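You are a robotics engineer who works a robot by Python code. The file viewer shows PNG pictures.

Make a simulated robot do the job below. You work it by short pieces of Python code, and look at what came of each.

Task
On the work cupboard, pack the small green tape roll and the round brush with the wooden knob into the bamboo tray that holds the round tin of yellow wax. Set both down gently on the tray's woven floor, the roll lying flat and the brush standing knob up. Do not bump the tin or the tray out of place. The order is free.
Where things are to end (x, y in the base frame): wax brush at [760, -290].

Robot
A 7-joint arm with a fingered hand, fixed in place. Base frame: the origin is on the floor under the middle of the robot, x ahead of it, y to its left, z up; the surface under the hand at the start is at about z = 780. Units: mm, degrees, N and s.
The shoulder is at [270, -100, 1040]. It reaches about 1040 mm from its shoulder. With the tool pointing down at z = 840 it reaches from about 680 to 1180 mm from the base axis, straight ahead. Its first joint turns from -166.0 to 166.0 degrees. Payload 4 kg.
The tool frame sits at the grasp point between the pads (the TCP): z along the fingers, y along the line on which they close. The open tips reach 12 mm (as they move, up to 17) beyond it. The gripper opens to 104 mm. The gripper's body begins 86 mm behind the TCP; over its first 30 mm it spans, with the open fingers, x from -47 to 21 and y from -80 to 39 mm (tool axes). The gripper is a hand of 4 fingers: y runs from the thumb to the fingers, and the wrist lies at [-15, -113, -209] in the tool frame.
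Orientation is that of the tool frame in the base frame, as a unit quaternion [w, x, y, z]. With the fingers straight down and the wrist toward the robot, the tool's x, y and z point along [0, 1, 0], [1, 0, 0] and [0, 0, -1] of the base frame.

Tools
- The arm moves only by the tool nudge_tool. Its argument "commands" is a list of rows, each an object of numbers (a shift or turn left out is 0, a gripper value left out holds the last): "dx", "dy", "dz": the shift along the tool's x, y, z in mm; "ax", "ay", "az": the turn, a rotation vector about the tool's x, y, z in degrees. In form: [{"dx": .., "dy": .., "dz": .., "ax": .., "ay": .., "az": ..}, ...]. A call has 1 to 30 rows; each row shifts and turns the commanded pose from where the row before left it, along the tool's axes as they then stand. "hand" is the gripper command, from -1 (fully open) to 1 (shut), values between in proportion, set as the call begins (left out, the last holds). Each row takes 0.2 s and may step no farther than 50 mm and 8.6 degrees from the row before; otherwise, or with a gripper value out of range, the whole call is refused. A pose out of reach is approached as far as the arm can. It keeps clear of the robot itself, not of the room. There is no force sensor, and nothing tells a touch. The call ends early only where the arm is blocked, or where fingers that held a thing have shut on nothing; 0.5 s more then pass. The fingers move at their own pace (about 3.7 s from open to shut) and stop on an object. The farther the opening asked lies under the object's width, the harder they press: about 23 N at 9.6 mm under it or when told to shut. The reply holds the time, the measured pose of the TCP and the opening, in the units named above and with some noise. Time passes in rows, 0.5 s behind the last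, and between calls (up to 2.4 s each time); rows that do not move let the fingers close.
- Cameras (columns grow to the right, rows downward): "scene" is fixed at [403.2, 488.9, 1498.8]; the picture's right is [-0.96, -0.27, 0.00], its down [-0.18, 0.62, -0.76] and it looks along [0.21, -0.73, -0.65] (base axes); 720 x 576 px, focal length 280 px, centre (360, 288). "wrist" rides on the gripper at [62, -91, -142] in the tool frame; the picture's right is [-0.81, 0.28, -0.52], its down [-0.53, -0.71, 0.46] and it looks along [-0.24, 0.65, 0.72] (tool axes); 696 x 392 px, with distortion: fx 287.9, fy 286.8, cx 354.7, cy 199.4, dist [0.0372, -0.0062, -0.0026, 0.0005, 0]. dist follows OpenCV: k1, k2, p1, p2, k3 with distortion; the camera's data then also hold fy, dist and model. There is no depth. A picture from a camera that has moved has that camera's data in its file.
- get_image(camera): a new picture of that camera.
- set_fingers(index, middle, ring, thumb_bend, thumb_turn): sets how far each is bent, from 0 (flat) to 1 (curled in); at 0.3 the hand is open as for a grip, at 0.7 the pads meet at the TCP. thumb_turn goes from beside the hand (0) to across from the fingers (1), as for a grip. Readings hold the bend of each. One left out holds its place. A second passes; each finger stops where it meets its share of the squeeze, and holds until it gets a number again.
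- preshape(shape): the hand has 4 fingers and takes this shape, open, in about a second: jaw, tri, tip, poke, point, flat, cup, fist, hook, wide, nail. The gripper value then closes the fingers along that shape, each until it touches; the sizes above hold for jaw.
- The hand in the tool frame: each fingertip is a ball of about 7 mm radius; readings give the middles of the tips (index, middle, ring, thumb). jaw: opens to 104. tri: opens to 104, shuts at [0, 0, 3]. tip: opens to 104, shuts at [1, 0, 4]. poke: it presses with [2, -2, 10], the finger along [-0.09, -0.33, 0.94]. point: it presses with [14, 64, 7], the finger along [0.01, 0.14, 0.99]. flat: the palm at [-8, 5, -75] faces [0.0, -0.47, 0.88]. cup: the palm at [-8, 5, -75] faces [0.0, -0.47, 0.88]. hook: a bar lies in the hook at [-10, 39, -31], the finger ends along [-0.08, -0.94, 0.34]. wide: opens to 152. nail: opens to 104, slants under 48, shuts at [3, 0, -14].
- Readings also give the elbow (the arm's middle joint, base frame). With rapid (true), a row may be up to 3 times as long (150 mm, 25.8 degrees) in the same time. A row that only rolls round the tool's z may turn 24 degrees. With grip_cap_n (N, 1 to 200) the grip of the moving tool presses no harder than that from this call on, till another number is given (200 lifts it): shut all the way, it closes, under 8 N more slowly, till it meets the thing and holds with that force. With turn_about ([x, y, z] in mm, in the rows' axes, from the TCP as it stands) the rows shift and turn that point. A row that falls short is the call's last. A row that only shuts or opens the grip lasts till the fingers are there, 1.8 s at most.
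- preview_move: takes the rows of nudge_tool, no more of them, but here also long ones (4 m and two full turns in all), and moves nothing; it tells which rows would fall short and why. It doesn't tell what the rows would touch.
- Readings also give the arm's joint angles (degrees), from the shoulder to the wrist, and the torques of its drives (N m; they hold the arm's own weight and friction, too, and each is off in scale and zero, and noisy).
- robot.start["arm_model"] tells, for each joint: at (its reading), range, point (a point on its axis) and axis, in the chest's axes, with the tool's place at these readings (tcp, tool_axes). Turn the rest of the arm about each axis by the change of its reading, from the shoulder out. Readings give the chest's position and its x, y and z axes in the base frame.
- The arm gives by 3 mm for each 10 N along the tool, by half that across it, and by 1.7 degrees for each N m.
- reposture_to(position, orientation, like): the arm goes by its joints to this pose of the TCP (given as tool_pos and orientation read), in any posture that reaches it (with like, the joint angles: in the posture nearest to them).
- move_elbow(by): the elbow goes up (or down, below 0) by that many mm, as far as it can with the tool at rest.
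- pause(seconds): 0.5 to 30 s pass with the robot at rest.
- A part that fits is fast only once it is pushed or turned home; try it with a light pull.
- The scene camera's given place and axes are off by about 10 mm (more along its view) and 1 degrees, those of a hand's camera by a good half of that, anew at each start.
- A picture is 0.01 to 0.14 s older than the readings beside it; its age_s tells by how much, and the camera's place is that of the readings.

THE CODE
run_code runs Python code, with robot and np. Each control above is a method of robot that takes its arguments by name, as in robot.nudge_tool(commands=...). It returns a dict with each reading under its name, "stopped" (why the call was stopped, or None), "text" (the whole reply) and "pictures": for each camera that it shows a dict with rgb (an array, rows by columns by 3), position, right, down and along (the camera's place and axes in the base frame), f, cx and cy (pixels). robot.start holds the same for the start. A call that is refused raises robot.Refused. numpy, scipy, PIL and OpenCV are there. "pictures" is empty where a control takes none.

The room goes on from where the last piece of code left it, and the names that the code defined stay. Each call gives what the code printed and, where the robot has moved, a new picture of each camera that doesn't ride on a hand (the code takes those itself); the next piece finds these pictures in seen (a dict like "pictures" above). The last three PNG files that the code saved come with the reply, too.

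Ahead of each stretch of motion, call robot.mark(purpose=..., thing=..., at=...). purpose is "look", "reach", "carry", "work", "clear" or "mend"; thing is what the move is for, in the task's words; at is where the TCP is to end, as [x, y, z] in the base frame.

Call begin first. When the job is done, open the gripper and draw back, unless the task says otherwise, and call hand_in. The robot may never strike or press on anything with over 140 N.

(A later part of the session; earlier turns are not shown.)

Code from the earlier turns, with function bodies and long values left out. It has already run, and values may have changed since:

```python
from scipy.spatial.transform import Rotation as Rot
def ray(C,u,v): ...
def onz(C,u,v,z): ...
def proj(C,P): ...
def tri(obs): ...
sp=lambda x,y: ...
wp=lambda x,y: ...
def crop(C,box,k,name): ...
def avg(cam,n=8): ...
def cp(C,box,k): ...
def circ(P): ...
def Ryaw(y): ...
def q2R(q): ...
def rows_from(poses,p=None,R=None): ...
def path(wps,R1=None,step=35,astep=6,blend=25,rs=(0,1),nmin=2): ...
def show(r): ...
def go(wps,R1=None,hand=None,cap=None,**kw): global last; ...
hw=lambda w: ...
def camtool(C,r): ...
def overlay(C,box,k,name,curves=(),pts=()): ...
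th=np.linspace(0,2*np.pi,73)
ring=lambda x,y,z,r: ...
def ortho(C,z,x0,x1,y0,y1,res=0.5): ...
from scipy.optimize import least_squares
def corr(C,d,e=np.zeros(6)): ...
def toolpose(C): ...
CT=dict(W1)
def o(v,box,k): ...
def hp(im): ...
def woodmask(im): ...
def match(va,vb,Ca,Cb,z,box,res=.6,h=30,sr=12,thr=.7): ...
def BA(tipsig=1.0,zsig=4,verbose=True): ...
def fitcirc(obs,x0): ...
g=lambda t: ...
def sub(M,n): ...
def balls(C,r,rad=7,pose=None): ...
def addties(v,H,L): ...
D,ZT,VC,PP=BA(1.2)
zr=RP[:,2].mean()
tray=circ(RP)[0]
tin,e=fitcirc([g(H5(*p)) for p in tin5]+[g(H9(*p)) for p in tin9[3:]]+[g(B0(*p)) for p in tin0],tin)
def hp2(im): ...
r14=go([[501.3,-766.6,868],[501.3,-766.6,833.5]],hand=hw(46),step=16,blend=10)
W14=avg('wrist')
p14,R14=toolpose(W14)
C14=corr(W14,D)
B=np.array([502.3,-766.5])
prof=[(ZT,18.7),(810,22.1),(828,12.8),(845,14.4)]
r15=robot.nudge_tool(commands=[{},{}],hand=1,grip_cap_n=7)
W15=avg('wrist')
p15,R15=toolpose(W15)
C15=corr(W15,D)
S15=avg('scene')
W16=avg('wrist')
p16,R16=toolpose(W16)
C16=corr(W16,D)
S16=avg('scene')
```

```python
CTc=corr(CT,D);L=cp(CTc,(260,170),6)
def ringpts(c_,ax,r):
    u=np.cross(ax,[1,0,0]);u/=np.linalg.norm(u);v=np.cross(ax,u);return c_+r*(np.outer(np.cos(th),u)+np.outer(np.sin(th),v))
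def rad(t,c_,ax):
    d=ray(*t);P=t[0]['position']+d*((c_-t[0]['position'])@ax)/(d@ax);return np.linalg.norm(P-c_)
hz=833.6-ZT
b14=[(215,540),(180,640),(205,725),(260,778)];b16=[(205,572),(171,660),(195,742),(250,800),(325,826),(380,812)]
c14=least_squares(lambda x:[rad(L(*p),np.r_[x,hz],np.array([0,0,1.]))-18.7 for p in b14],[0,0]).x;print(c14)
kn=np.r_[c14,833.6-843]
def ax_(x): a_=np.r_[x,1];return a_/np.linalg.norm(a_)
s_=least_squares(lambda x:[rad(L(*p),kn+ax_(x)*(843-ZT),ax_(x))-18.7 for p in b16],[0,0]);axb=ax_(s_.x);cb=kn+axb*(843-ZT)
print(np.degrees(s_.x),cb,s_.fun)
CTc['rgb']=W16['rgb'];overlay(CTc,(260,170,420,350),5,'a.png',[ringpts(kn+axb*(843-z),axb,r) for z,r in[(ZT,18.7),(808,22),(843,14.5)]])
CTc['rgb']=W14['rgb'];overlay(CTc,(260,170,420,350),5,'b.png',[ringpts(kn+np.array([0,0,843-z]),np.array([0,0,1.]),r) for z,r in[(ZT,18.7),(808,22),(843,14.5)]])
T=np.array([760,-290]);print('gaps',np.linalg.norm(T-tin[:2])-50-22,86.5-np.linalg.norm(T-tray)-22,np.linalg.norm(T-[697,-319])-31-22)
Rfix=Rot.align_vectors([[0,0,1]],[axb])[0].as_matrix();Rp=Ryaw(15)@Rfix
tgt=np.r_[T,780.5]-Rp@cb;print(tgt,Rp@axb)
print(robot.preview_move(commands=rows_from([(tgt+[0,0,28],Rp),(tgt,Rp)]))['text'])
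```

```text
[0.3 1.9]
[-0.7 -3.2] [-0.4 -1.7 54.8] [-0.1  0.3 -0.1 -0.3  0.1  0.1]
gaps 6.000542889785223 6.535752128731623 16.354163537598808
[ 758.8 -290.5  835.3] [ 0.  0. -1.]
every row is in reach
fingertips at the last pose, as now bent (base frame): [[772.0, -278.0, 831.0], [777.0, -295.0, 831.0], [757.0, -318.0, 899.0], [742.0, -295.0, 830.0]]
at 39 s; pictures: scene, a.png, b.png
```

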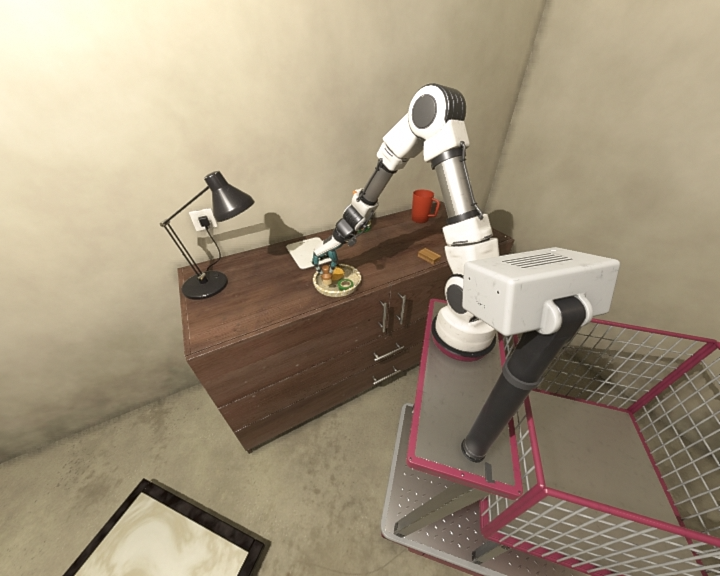

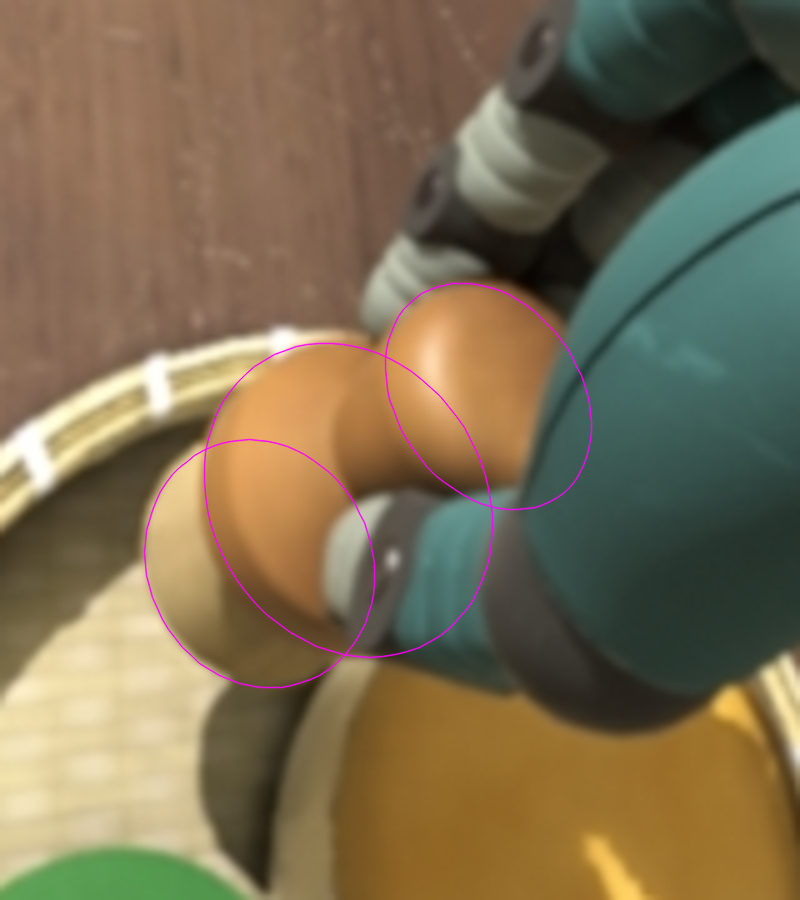

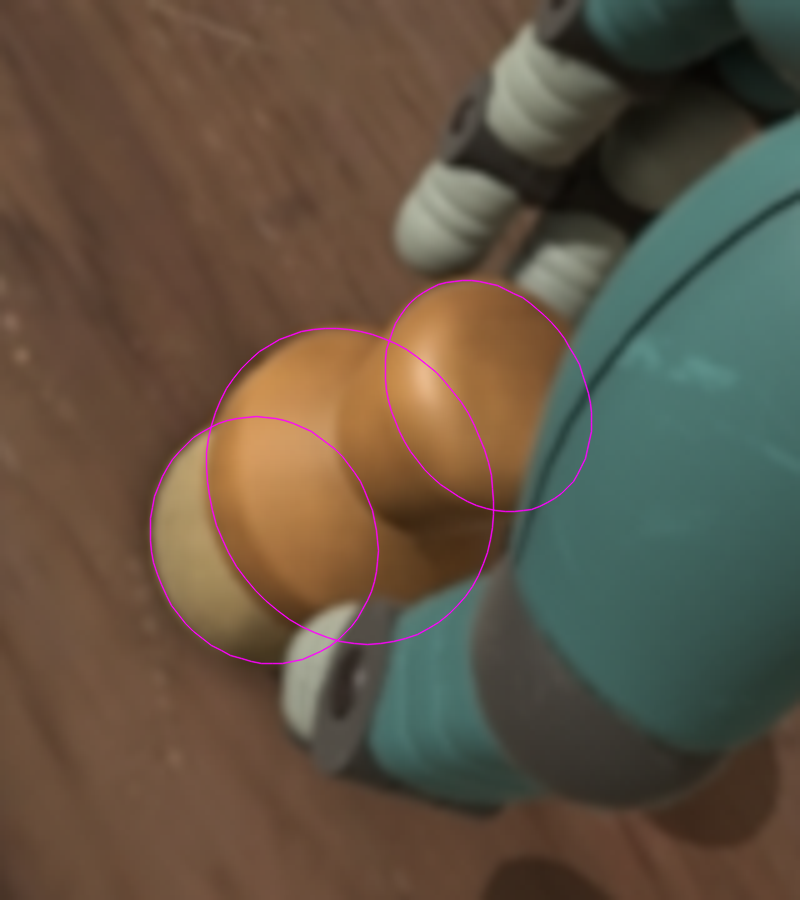

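```python
tgt=np.array([759,-290.6,835.6])
robot.mark(purpose='carry',thing='round brush with the wooden knob',at=tgt.tolist())
r17=go([tgt+[0,0,28],tgt],Rp,step=7,blend=6,rs=(0,.45))
W17=avg('wrist');p17,R17=toolpose(W17);print(p17,p17+R17@cb);C17=corr(W17,D)
overlay(C17,(190,130,490,392),4,'a.png',[ring(*tray,zr,91.4),ring(697.4,-319,799.2,30.7),ring(*tin),ring(760,-290,780.2,18.7),ring(760,-290,844.5,14.5)])
crop(W17,(260,170,420,350),6,'b.png')
```

```text
{'stopped': None, 'time': 40.9, 'tool_pos': [758.8, -290.5, 835.5], 'orientation': [0.016, 0.609, 0.792, 0.024], 'width': 17.7, 'shape': 'tri', 'bend': [0.63, 0.63, 1.0, 0.63, 1.0], 'fingertips': [[9.0, 15.7, 4.5], [-8.7, 15.9, 3.8], [-25.3, -5.3, -65.5], [-0.2, -17.0, 2.9]], 'joint angles': [48.8, 34.3, 19.5, 125.5, 106.1, 19.9, -152.3], 'joint torques': [0.26, -15.36, 1.41, -5.72, -0.05, 0.5, -0.29]} cmd [ 759.  -290.6  835.6]
[ 759.5 -289.8  835.9] [ 760.9 -289.6  781.1]
at 41 s; pictures: scene, a.png, b.png
```

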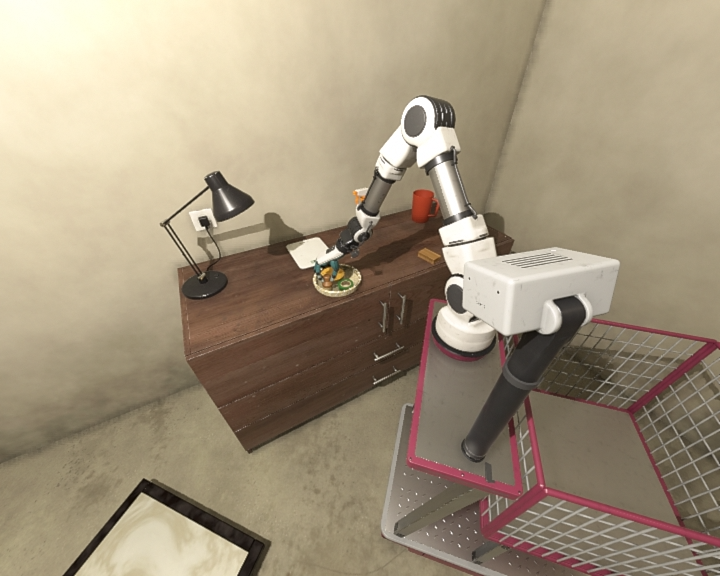

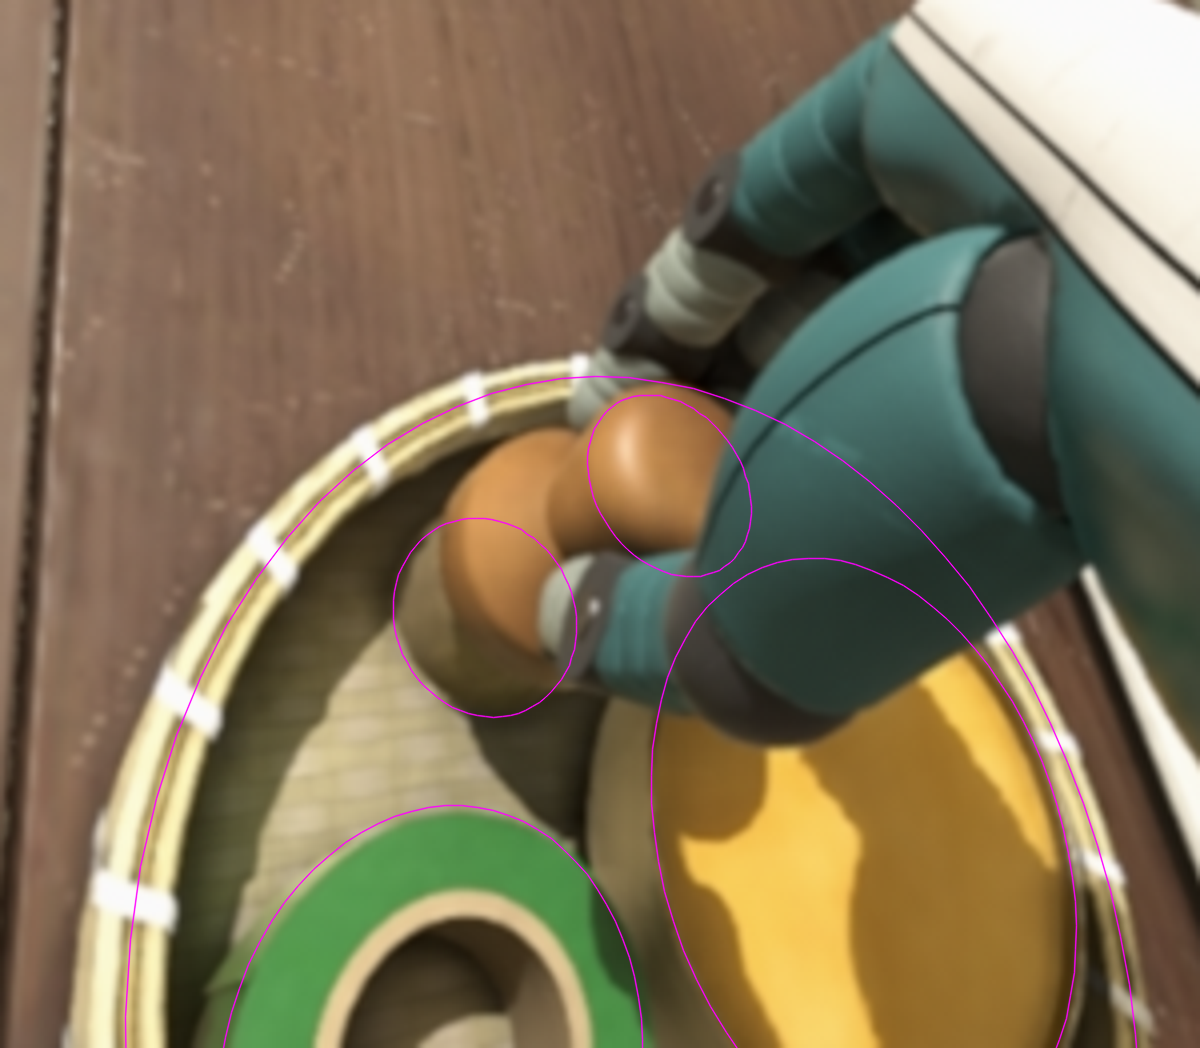

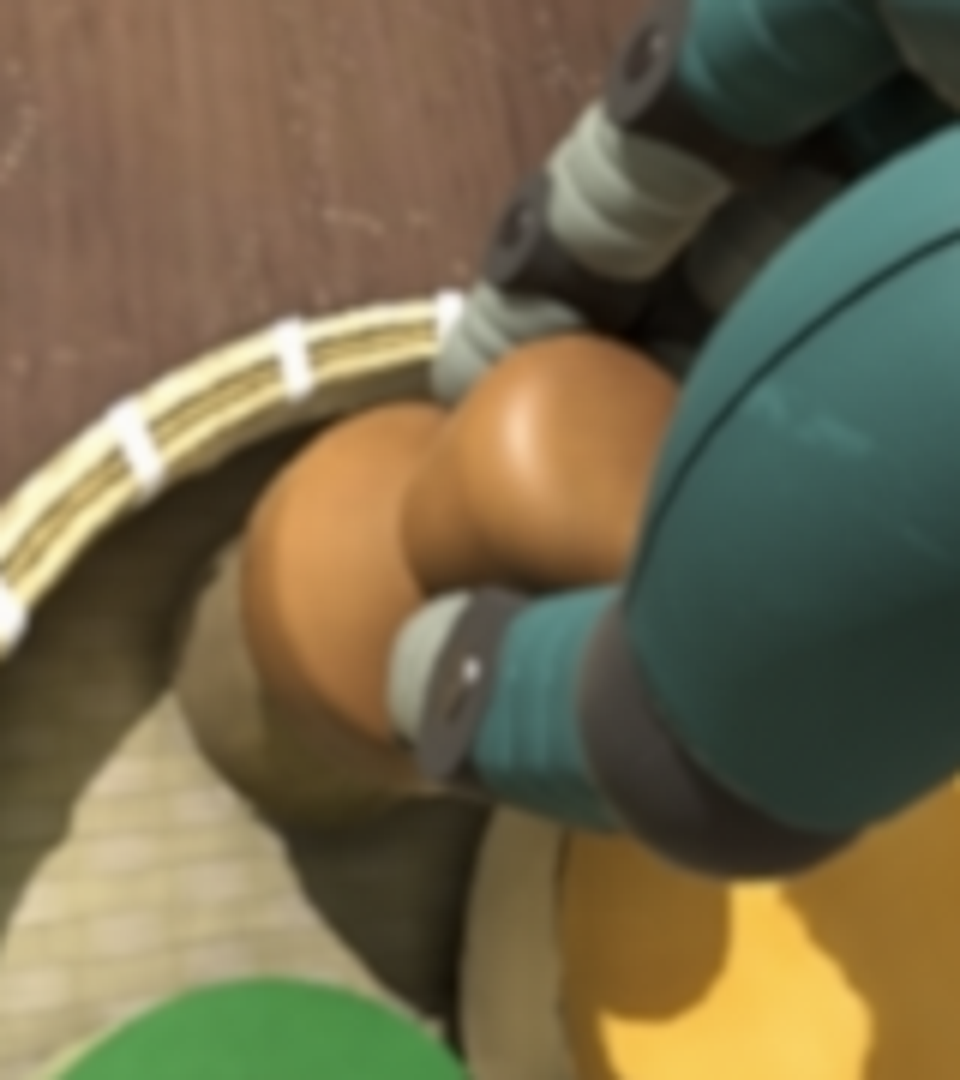

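```python
robot.mark(purpose='clear',thing='round brush with the wooden knob',at=[700,-370,985])
r18=robot.nudge_tool(commands=[{}],hand=hw(58));show(r18)
W18=avg('wrist');p18,R18=toolpose(W18);C18=corr(W18,D)
overlay(C18,(190,130,490,392),4,'a.png',[ring(*tray,zr,91.4),ring(760,-290,780.2,18.7),ring(760,-290,844.5,14.5)])
```

```text
{'stopped': None, 'time': 42.3, 'tool_pos': [758.6, -290.5, 835.0], 'orientation': [0.016, 0.609, 0.792, 0.024], 'width': 59.2, 'shape': 'tri', 'bend': [0.47, 0.47, 0.95, 0.47, 1.0], 'fingertips': [[8.7, 37.2, 4.0], [-8.9, 35.9, 4.1], [-24.6, -7.4, -55.5], [0.2, -37.3, 3.0]], 'joint angles': [48.7, 34.4, 19.4, 125.5, 106.2, 19.9, -152.4], 'joint torques': [0.53, -16.37, 1.92, -6.82, -0.01, 0.91, -0.26]} cmd [ 759.  -290.6  835.6]
at 42 s; pictures: scene, a.png
```

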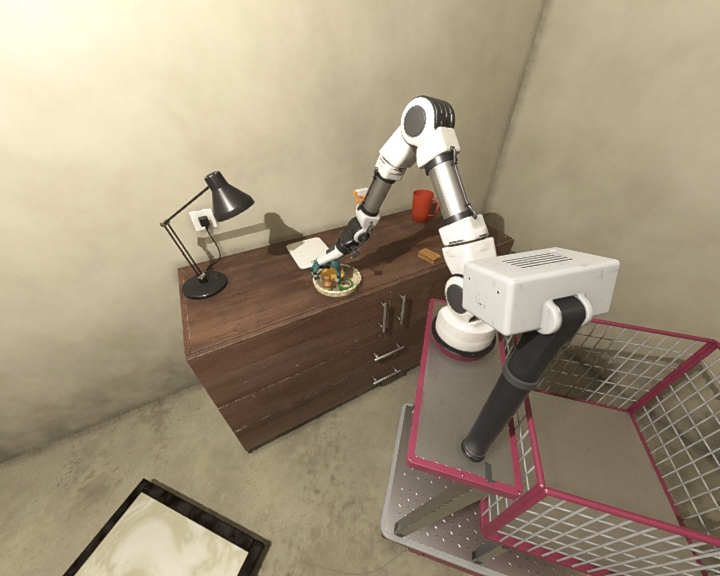

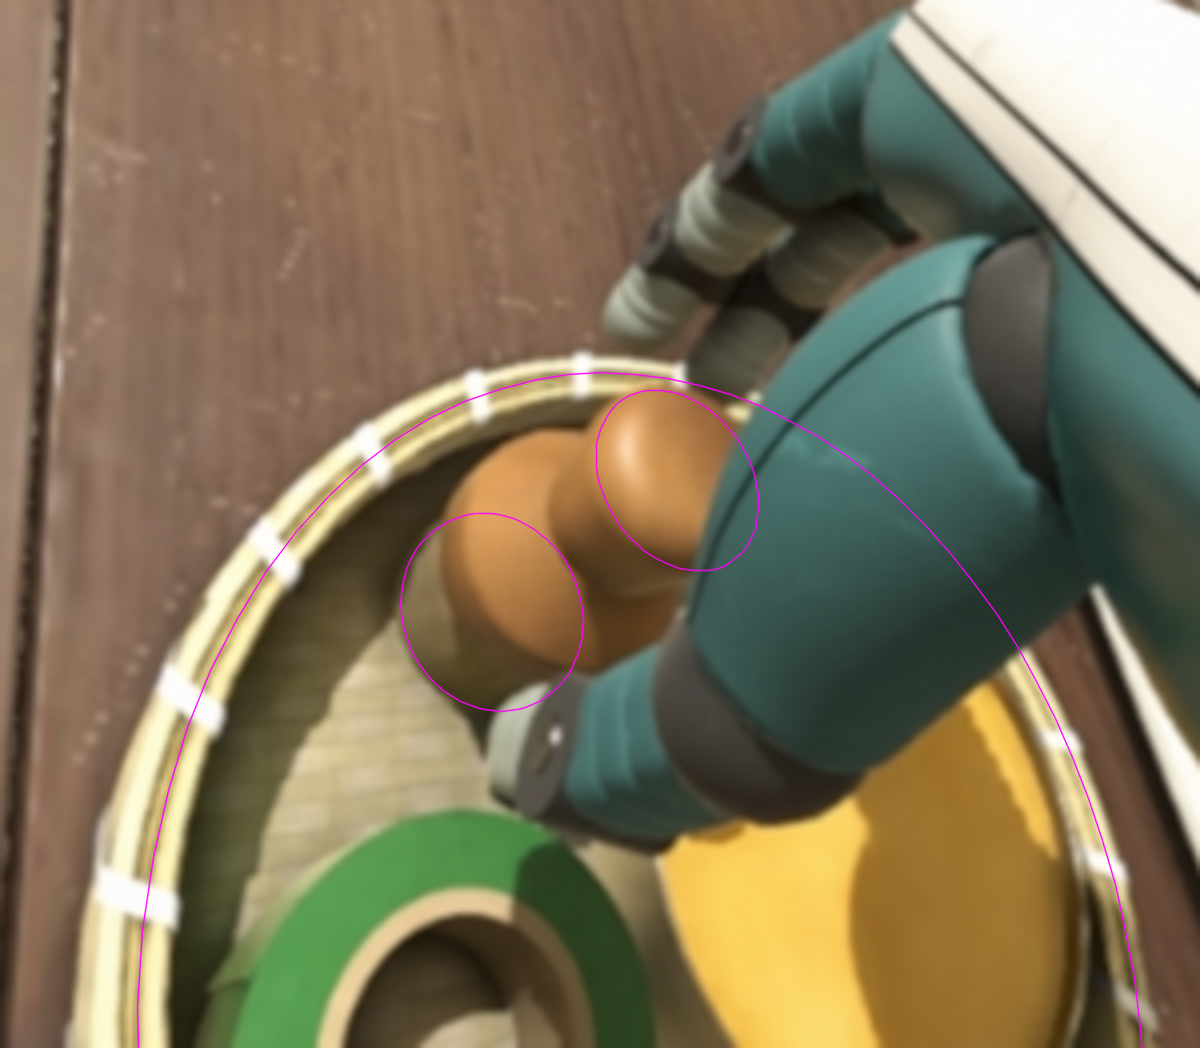

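```python
robot.mark(purpose='clear',thing='round brush with the wooden knob',at=[715,-385,985])
r19=go([[759,-290.6,915],[715,-385,985]],Ryaw(15),hand=-1,step=32,blend=35,rs=(.3,1))
W19=avg('wrist');C19=corr(W19,D);S19=avg('scene')
overlay(C19,(140,130,400,360),4,'a.png',[ring(*tray,zr,91.4),ring(*tin),ring(760,-290,780.2,18.7),ring(760,-290,844.5,14.5),ring(697.4,-319,799.2,30.7)])
crop(S19,(280,170,490,320),6,'b.png')
```

```text
{'stopped': None, 'time': 44.7, 'tool_pos': [714.3, -383.7, 984.1], 'orientation': [0.003, 0.609, 0.793, 0.001], 'width': 98.4, 'shape': 'tri', 'bend': [0.31, 0.3, 0.95, 0.33, 0.97], 'fingertips': [[9.0, 57.1, 4.5], [-8.4, 58.9, 3.5], [-24.6, -7.4, -55.5], [0.5, -59.5, 1.9]], 'joint angles': [50.9, 18.4, 8.1, 116.1, 52.9, 36.6, -100.0], 'joint torques': [0.26, -14.09, 0.33, -10.38, 0.27, -0.05, -0.23]} cmd [ 715. -385.  985.]
at 45 s; pictures: scene, a.png, b.png
```

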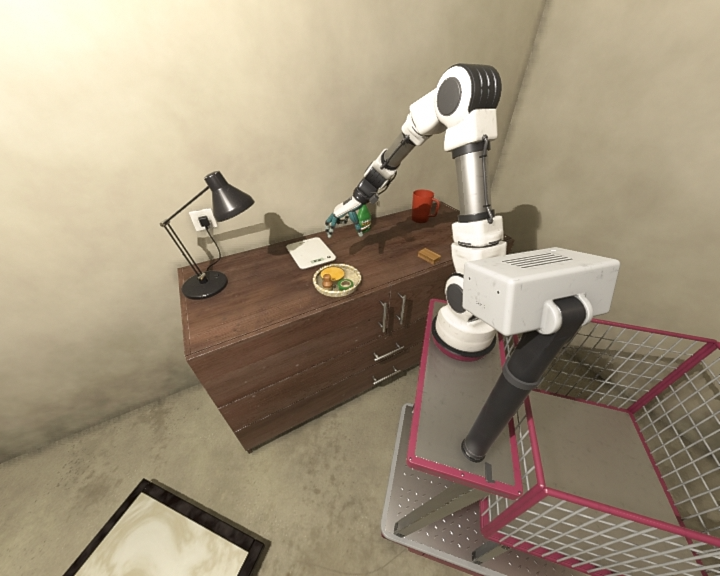

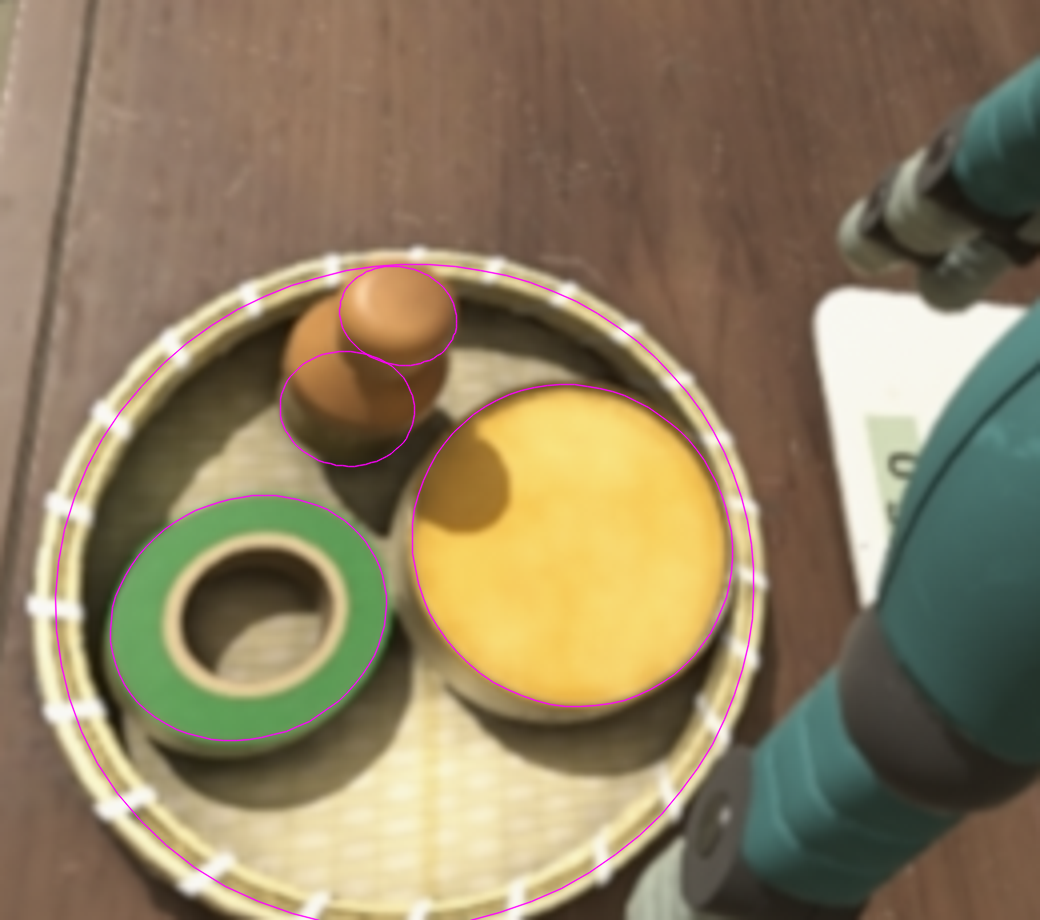

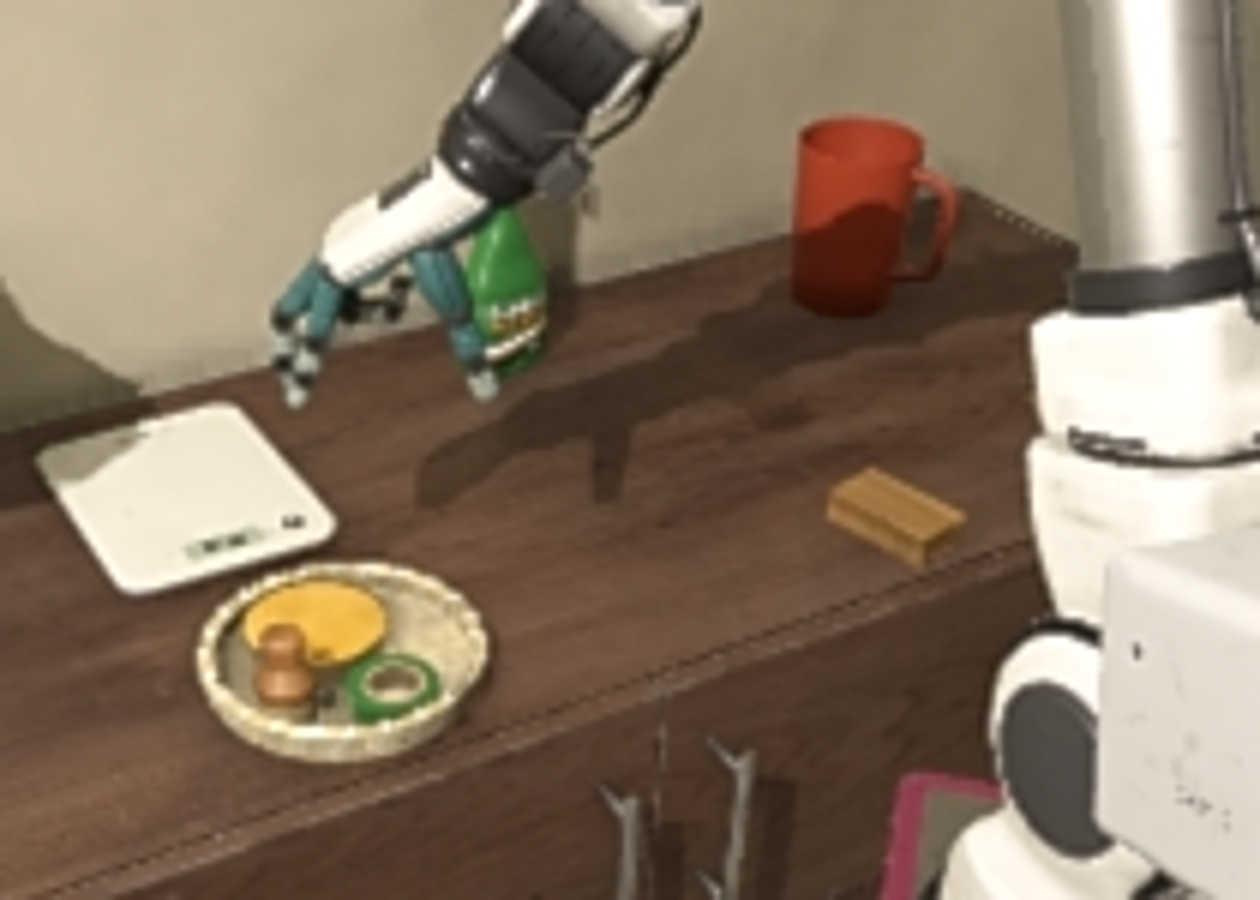

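Request:
hand_in()

```text
Handed in.
```

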